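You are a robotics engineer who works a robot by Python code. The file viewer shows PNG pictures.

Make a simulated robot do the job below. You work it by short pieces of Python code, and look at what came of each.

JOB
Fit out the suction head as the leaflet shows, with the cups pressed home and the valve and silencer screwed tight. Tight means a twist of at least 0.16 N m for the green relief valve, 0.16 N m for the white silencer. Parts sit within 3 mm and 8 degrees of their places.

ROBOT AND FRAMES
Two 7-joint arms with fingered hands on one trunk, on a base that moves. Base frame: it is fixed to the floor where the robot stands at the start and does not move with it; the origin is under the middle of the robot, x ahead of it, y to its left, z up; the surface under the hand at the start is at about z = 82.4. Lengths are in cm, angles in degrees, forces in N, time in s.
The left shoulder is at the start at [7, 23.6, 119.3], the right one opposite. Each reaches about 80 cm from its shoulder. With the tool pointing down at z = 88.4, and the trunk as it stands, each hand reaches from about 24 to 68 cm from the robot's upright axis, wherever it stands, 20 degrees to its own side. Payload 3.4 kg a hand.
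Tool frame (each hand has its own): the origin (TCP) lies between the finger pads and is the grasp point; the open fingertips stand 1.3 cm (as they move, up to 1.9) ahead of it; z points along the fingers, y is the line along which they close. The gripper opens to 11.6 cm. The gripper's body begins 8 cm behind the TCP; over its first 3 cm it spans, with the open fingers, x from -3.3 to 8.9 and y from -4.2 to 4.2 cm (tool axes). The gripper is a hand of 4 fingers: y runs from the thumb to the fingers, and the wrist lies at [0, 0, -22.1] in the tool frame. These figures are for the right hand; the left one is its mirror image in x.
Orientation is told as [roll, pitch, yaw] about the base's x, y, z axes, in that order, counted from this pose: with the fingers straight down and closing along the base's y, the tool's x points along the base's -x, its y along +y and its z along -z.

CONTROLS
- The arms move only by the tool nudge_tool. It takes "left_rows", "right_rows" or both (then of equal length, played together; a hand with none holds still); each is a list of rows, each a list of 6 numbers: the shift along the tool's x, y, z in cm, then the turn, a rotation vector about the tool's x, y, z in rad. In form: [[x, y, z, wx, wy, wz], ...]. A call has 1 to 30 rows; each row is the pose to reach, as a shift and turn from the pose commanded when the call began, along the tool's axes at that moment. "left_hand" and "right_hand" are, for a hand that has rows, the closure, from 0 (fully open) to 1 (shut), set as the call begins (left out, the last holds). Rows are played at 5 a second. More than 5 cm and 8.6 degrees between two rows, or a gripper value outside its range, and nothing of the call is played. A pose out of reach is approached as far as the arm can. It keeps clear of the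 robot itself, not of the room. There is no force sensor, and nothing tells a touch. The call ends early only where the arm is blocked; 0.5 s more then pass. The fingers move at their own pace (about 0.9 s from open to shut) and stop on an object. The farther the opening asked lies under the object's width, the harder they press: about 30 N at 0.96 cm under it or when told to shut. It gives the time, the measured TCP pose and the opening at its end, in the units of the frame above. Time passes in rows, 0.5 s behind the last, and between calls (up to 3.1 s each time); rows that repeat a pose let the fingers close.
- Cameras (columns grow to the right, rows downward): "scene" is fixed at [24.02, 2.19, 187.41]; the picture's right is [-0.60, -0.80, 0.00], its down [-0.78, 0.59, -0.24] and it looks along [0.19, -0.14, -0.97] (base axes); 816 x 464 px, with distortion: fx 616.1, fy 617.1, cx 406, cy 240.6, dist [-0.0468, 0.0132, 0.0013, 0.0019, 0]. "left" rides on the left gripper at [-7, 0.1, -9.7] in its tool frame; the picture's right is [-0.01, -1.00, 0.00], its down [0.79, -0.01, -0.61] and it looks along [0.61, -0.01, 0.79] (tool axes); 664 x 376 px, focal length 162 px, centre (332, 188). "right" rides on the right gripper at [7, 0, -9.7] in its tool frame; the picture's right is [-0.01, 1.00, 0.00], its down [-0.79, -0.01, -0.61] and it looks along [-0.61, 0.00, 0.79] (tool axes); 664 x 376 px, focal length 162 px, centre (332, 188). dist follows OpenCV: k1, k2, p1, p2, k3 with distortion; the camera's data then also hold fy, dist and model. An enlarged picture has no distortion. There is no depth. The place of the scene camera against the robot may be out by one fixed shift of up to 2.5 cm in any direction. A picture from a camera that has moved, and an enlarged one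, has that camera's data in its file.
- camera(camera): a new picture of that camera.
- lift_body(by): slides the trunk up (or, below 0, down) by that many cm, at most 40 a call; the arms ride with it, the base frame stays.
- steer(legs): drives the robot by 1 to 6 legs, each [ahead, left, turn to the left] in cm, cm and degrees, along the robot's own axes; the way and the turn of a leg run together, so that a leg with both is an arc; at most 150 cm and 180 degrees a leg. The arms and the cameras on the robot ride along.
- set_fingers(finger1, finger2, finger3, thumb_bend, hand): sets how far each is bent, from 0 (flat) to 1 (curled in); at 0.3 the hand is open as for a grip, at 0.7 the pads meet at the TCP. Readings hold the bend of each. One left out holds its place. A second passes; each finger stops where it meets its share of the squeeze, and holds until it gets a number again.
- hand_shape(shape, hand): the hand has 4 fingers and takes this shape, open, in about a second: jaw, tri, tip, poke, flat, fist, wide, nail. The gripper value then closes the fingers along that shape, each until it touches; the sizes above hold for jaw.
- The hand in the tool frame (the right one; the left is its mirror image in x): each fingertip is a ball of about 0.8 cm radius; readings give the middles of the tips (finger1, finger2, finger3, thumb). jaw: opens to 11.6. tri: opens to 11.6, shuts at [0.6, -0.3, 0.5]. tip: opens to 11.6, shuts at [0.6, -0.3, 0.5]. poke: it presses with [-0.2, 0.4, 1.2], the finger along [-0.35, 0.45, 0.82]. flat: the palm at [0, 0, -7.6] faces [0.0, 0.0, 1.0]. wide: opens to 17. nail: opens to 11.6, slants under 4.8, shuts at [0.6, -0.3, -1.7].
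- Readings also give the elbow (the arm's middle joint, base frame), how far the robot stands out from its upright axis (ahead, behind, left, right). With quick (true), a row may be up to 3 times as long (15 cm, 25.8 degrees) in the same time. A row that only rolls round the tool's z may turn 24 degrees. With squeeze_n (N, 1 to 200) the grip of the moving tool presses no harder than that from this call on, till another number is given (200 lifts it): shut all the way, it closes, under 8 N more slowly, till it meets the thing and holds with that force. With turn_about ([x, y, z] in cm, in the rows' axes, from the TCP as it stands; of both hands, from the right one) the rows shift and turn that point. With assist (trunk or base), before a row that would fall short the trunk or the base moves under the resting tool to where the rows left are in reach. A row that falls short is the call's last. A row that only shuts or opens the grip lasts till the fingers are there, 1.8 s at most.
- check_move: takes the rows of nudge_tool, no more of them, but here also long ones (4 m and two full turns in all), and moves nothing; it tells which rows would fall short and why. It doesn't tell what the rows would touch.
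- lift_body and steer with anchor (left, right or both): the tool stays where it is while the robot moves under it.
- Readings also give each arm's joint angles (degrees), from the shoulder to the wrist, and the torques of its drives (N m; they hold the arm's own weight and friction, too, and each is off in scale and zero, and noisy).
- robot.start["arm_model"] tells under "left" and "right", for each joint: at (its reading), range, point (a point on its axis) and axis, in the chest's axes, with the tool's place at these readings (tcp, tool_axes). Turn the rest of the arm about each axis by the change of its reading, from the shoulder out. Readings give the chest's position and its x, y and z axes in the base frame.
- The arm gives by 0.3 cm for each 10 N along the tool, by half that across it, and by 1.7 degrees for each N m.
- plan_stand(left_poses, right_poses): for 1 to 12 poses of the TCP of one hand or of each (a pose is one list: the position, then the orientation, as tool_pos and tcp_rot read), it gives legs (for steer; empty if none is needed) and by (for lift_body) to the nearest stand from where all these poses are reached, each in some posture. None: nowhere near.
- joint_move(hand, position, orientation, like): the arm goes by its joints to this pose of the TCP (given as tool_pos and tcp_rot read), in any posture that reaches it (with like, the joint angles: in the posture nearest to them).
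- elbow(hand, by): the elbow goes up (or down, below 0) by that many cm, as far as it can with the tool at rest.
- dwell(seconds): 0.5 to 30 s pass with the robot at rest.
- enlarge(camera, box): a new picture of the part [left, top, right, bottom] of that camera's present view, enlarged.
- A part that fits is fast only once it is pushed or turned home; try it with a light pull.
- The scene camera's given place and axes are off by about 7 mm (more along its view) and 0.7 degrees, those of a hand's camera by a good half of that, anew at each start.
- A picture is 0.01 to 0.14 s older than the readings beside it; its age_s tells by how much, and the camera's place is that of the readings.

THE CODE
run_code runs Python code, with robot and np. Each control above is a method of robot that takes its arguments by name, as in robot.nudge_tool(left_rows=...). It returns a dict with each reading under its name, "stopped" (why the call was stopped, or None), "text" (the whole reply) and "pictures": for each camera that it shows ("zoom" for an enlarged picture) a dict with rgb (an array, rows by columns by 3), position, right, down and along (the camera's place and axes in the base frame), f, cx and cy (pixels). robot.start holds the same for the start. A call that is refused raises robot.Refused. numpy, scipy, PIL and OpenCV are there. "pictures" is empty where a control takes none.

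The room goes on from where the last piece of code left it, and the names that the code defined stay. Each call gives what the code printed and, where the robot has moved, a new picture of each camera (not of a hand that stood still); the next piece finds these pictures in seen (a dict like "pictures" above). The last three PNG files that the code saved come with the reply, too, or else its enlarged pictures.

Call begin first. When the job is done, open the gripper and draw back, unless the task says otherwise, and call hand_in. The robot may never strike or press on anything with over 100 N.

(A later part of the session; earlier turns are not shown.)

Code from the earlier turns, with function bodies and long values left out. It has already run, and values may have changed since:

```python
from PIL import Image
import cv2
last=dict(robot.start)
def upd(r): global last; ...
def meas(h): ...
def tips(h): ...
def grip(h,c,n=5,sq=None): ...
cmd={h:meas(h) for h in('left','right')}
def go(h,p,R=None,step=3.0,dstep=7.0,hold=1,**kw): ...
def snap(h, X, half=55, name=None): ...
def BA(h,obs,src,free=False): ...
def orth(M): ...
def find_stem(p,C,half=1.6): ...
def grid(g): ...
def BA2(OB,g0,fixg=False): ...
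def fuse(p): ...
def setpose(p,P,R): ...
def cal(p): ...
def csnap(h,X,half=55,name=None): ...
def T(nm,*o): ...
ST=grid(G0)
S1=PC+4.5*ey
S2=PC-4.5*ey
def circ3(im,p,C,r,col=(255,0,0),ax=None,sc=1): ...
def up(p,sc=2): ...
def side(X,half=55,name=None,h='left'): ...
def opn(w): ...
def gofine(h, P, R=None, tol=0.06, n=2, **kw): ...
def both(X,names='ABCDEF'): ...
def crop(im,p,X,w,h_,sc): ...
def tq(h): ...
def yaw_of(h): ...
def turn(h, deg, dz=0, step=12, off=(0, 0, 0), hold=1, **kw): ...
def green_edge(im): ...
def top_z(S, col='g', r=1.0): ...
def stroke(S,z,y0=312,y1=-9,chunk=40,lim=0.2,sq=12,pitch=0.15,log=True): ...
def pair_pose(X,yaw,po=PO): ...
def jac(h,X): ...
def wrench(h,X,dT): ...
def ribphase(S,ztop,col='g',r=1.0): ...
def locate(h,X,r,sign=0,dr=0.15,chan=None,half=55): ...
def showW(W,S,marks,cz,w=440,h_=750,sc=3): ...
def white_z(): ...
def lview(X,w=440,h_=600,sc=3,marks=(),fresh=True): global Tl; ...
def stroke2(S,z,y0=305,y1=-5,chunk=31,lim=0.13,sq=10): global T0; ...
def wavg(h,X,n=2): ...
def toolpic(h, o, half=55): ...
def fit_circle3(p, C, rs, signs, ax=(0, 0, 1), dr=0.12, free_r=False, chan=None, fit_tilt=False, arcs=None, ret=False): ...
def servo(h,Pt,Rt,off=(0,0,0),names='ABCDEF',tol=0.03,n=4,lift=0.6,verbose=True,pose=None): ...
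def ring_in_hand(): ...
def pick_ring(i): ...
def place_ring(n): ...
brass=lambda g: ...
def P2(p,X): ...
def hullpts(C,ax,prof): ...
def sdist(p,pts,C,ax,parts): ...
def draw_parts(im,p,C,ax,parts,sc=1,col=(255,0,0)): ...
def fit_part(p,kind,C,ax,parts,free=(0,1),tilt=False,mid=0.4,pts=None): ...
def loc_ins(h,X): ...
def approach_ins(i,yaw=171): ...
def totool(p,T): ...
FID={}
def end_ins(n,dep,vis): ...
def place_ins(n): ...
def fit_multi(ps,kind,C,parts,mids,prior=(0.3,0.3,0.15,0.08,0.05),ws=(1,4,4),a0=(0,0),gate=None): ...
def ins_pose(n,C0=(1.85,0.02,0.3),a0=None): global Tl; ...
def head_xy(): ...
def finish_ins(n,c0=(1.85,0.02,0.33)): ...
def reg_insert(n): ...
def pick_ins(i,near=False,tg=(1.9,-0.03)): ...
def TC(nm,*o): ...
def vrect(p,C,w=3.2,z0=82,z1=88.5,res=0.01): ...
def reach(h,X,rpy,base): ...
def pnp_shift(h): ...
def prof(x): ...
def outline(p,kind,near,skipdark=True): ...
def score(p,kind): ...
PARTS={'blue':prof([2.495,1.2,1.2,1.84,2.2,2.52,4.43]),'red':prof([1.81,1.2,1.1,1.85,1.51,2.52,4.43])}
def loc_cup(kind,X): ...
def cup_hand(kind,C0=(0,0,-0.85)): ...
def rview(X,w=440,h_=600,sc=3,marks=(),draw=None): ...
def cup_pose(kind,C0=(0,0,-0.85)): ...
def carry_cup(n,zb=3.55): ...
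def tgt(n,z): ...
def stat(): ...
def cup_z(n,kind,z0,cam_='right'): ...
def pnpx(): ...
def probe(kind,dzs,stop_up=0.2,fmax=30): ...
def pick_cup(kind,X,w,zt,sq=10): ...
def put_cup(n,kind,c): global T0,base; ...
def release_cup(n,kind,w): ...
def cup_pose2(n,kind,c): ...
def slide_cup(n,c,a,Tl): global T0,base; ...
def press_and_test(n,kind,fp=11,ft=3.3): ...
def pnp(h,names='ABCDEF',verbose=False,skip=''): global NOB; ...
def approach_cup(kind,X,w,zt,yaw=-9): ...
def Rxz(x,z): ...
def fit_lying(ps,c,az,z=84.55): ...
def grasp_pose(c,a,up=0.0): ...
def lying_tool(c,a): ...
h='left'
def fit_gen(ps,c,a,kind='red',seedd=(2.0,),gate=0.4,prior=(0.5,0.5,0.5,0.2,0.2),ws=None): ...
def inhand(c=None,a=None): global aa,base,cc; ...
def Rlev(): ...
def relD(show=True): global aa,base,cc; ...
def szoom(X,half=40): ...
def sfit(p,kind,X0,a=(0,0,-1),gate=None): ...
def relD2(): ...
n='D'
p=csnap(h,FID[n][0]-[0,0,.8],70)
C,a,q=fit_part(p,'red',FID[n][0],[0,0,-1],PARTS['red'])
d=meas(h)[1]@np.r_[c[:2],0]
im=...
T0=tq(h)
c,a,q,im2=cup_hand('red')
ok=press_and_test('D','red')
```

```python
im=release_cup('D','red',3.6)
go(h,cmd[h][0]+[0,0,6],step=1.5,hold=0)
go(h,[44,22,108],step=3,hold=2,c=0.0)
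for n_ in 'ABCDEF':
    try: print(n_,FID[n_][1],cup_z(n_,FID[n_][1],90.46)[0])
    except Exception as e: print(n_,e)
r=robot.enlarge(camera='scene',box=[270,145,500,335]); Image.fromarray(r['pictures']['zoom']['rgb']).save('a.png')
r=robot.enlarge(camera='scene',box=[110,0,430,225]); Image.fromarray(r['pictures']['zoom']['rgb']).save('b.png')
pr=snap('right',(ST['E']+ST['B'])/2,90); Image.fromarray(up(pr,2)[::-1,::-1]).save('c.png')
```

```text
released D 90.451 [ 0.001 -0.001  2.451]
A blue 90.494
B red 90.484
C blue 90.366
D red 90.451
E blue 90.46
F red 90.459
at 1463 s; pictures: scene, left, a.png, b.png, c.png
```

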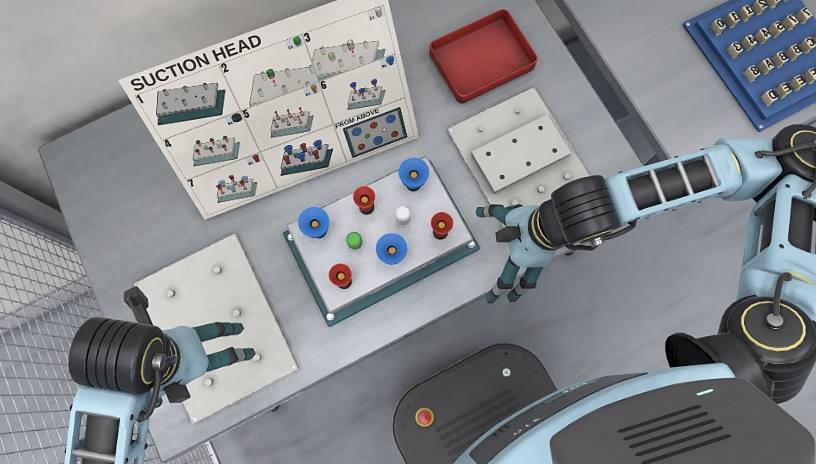

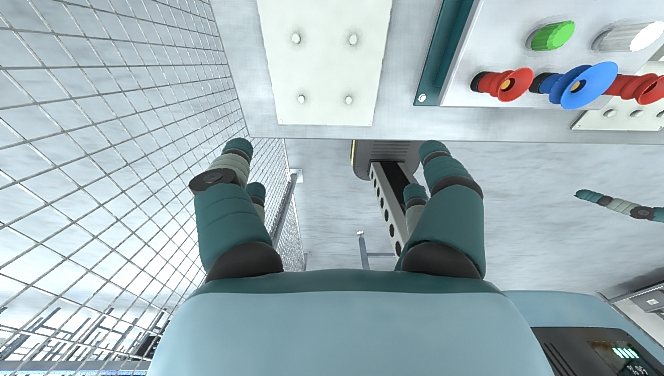

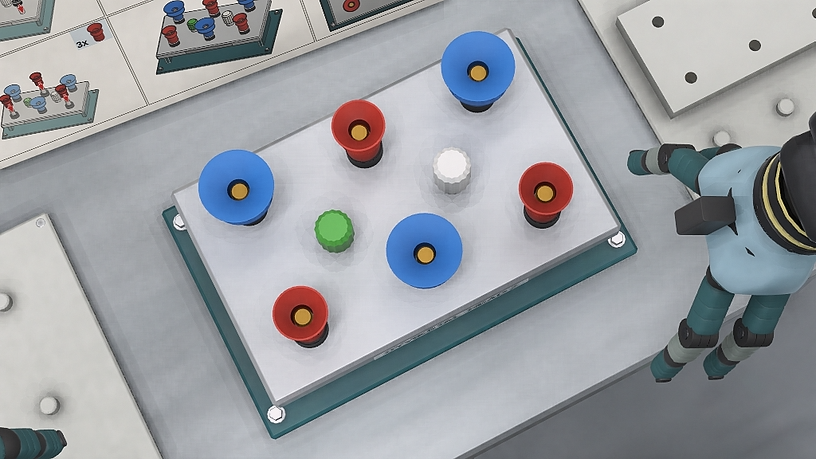

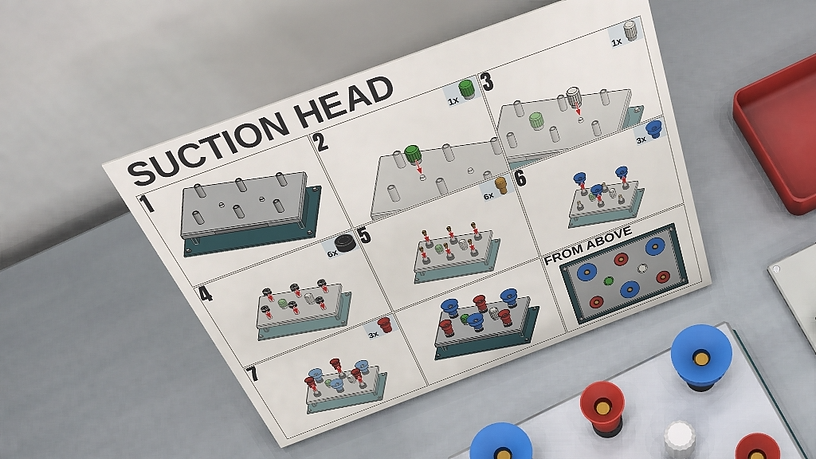

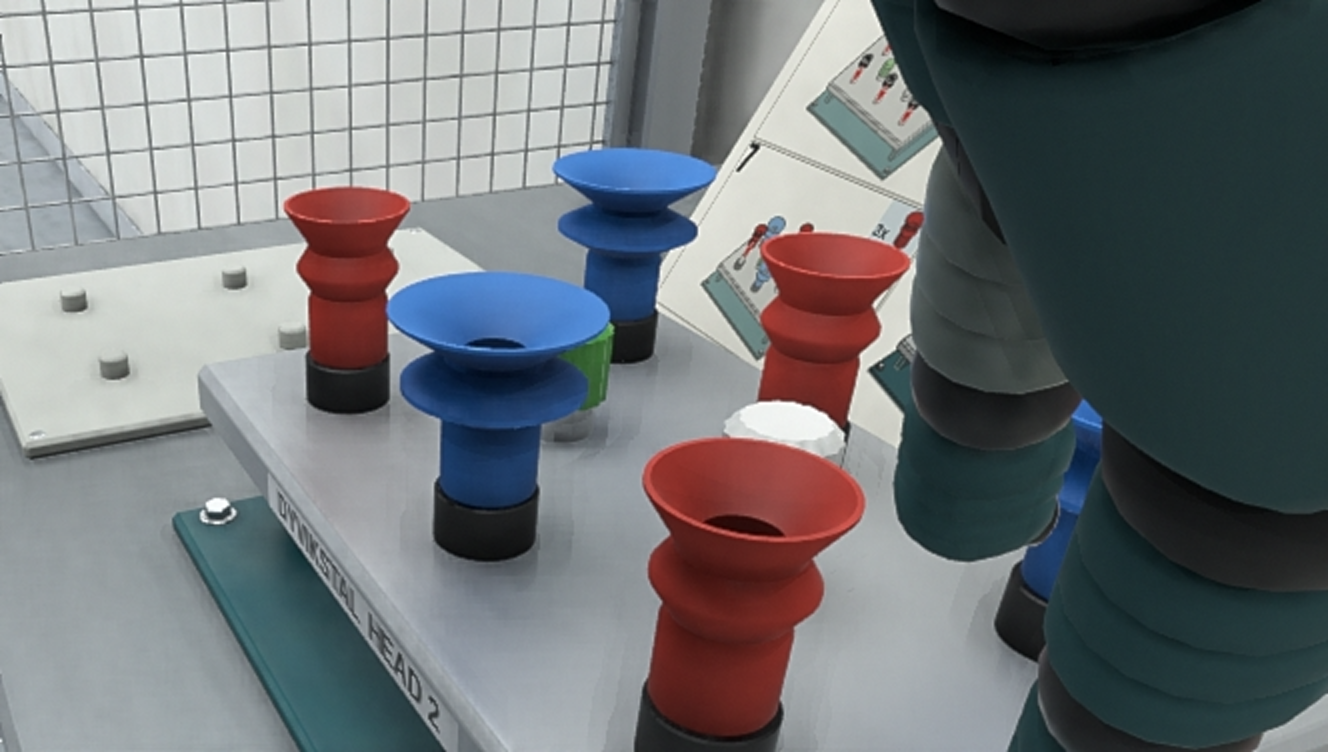

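```python
go('right',[36,-29,99],[0,-26,76],step=2.5,dstep=6,hold=0)
go('right',[39,-33,99],[0,-28,81],step=2.5,dstep=6,hold=2)
ims=[]
for S in(S1,S2):
    X=np.r_[S[:2],90.6]; ims.append(rview(X,420,600,3))
pl=snap('left',np.r_[S1[:2],90.6],55); ims.append(cv2.resize(up(pl,2),(1060,600))[:,300:760])
Image.fromarray(np.hstack(ims)).save('a.png'); print(S1,S2)
go('right',[38,-36,108],[0,-10,81],step=2.5,dstep=6,hold=2)
print(meas('left')[0],meas('right')[0],last['left_width'],last['right_width'])
```

```text
[49.088 -5.283 89.8  ] [ 47.677 -14.171  89.8  ]
[ 43.67  22.14 108.03] [ 37.95 -36.21 107.81] 11.51 11.44
at 1467 s; pictures: scene, right, a.png
```

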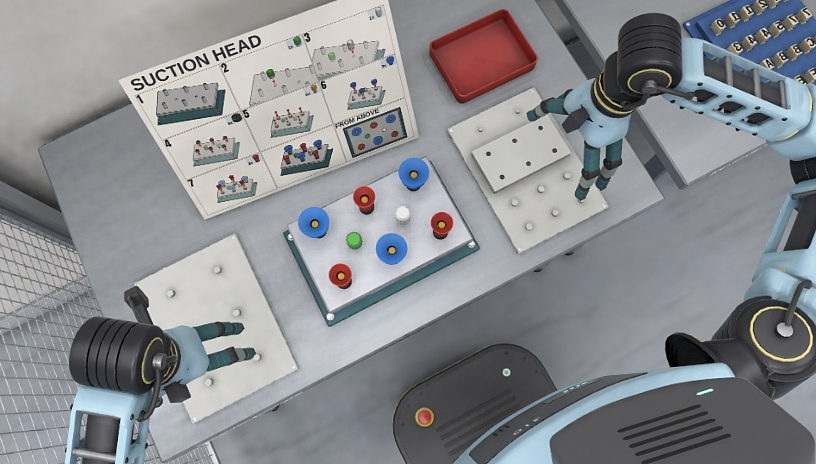

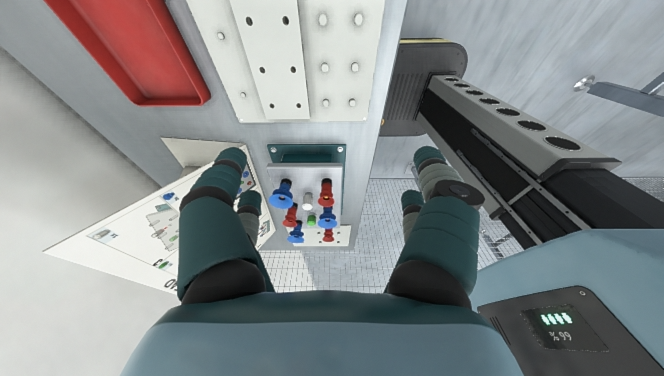

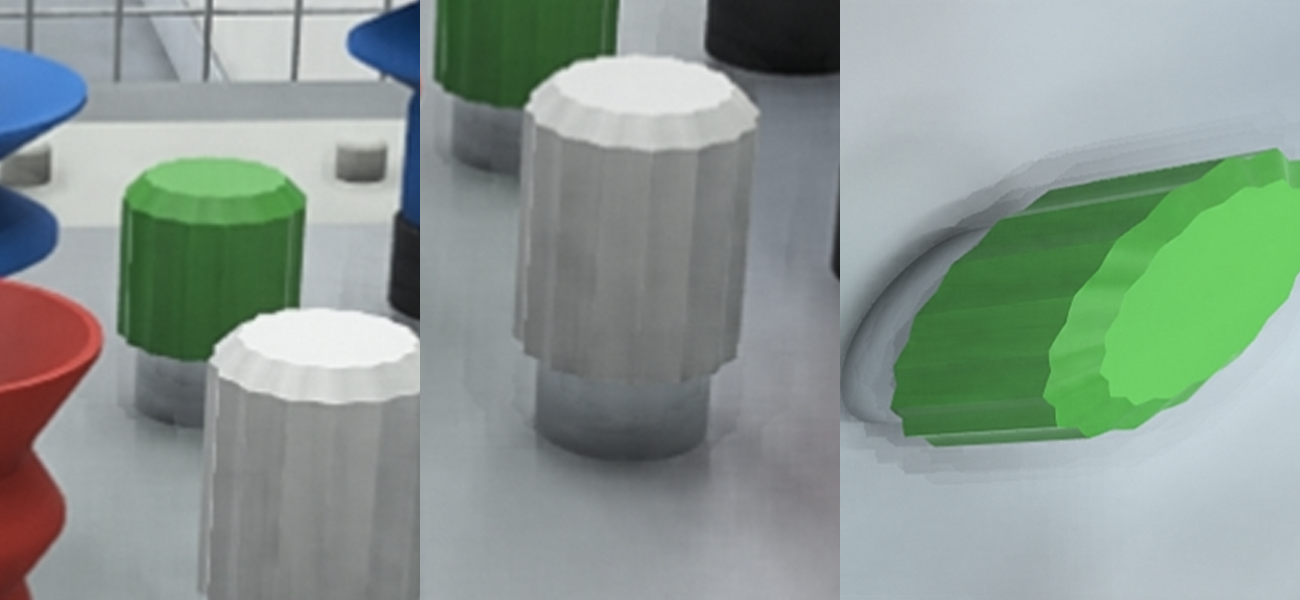

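Request:
hand_in()

```text
Handed in.
```

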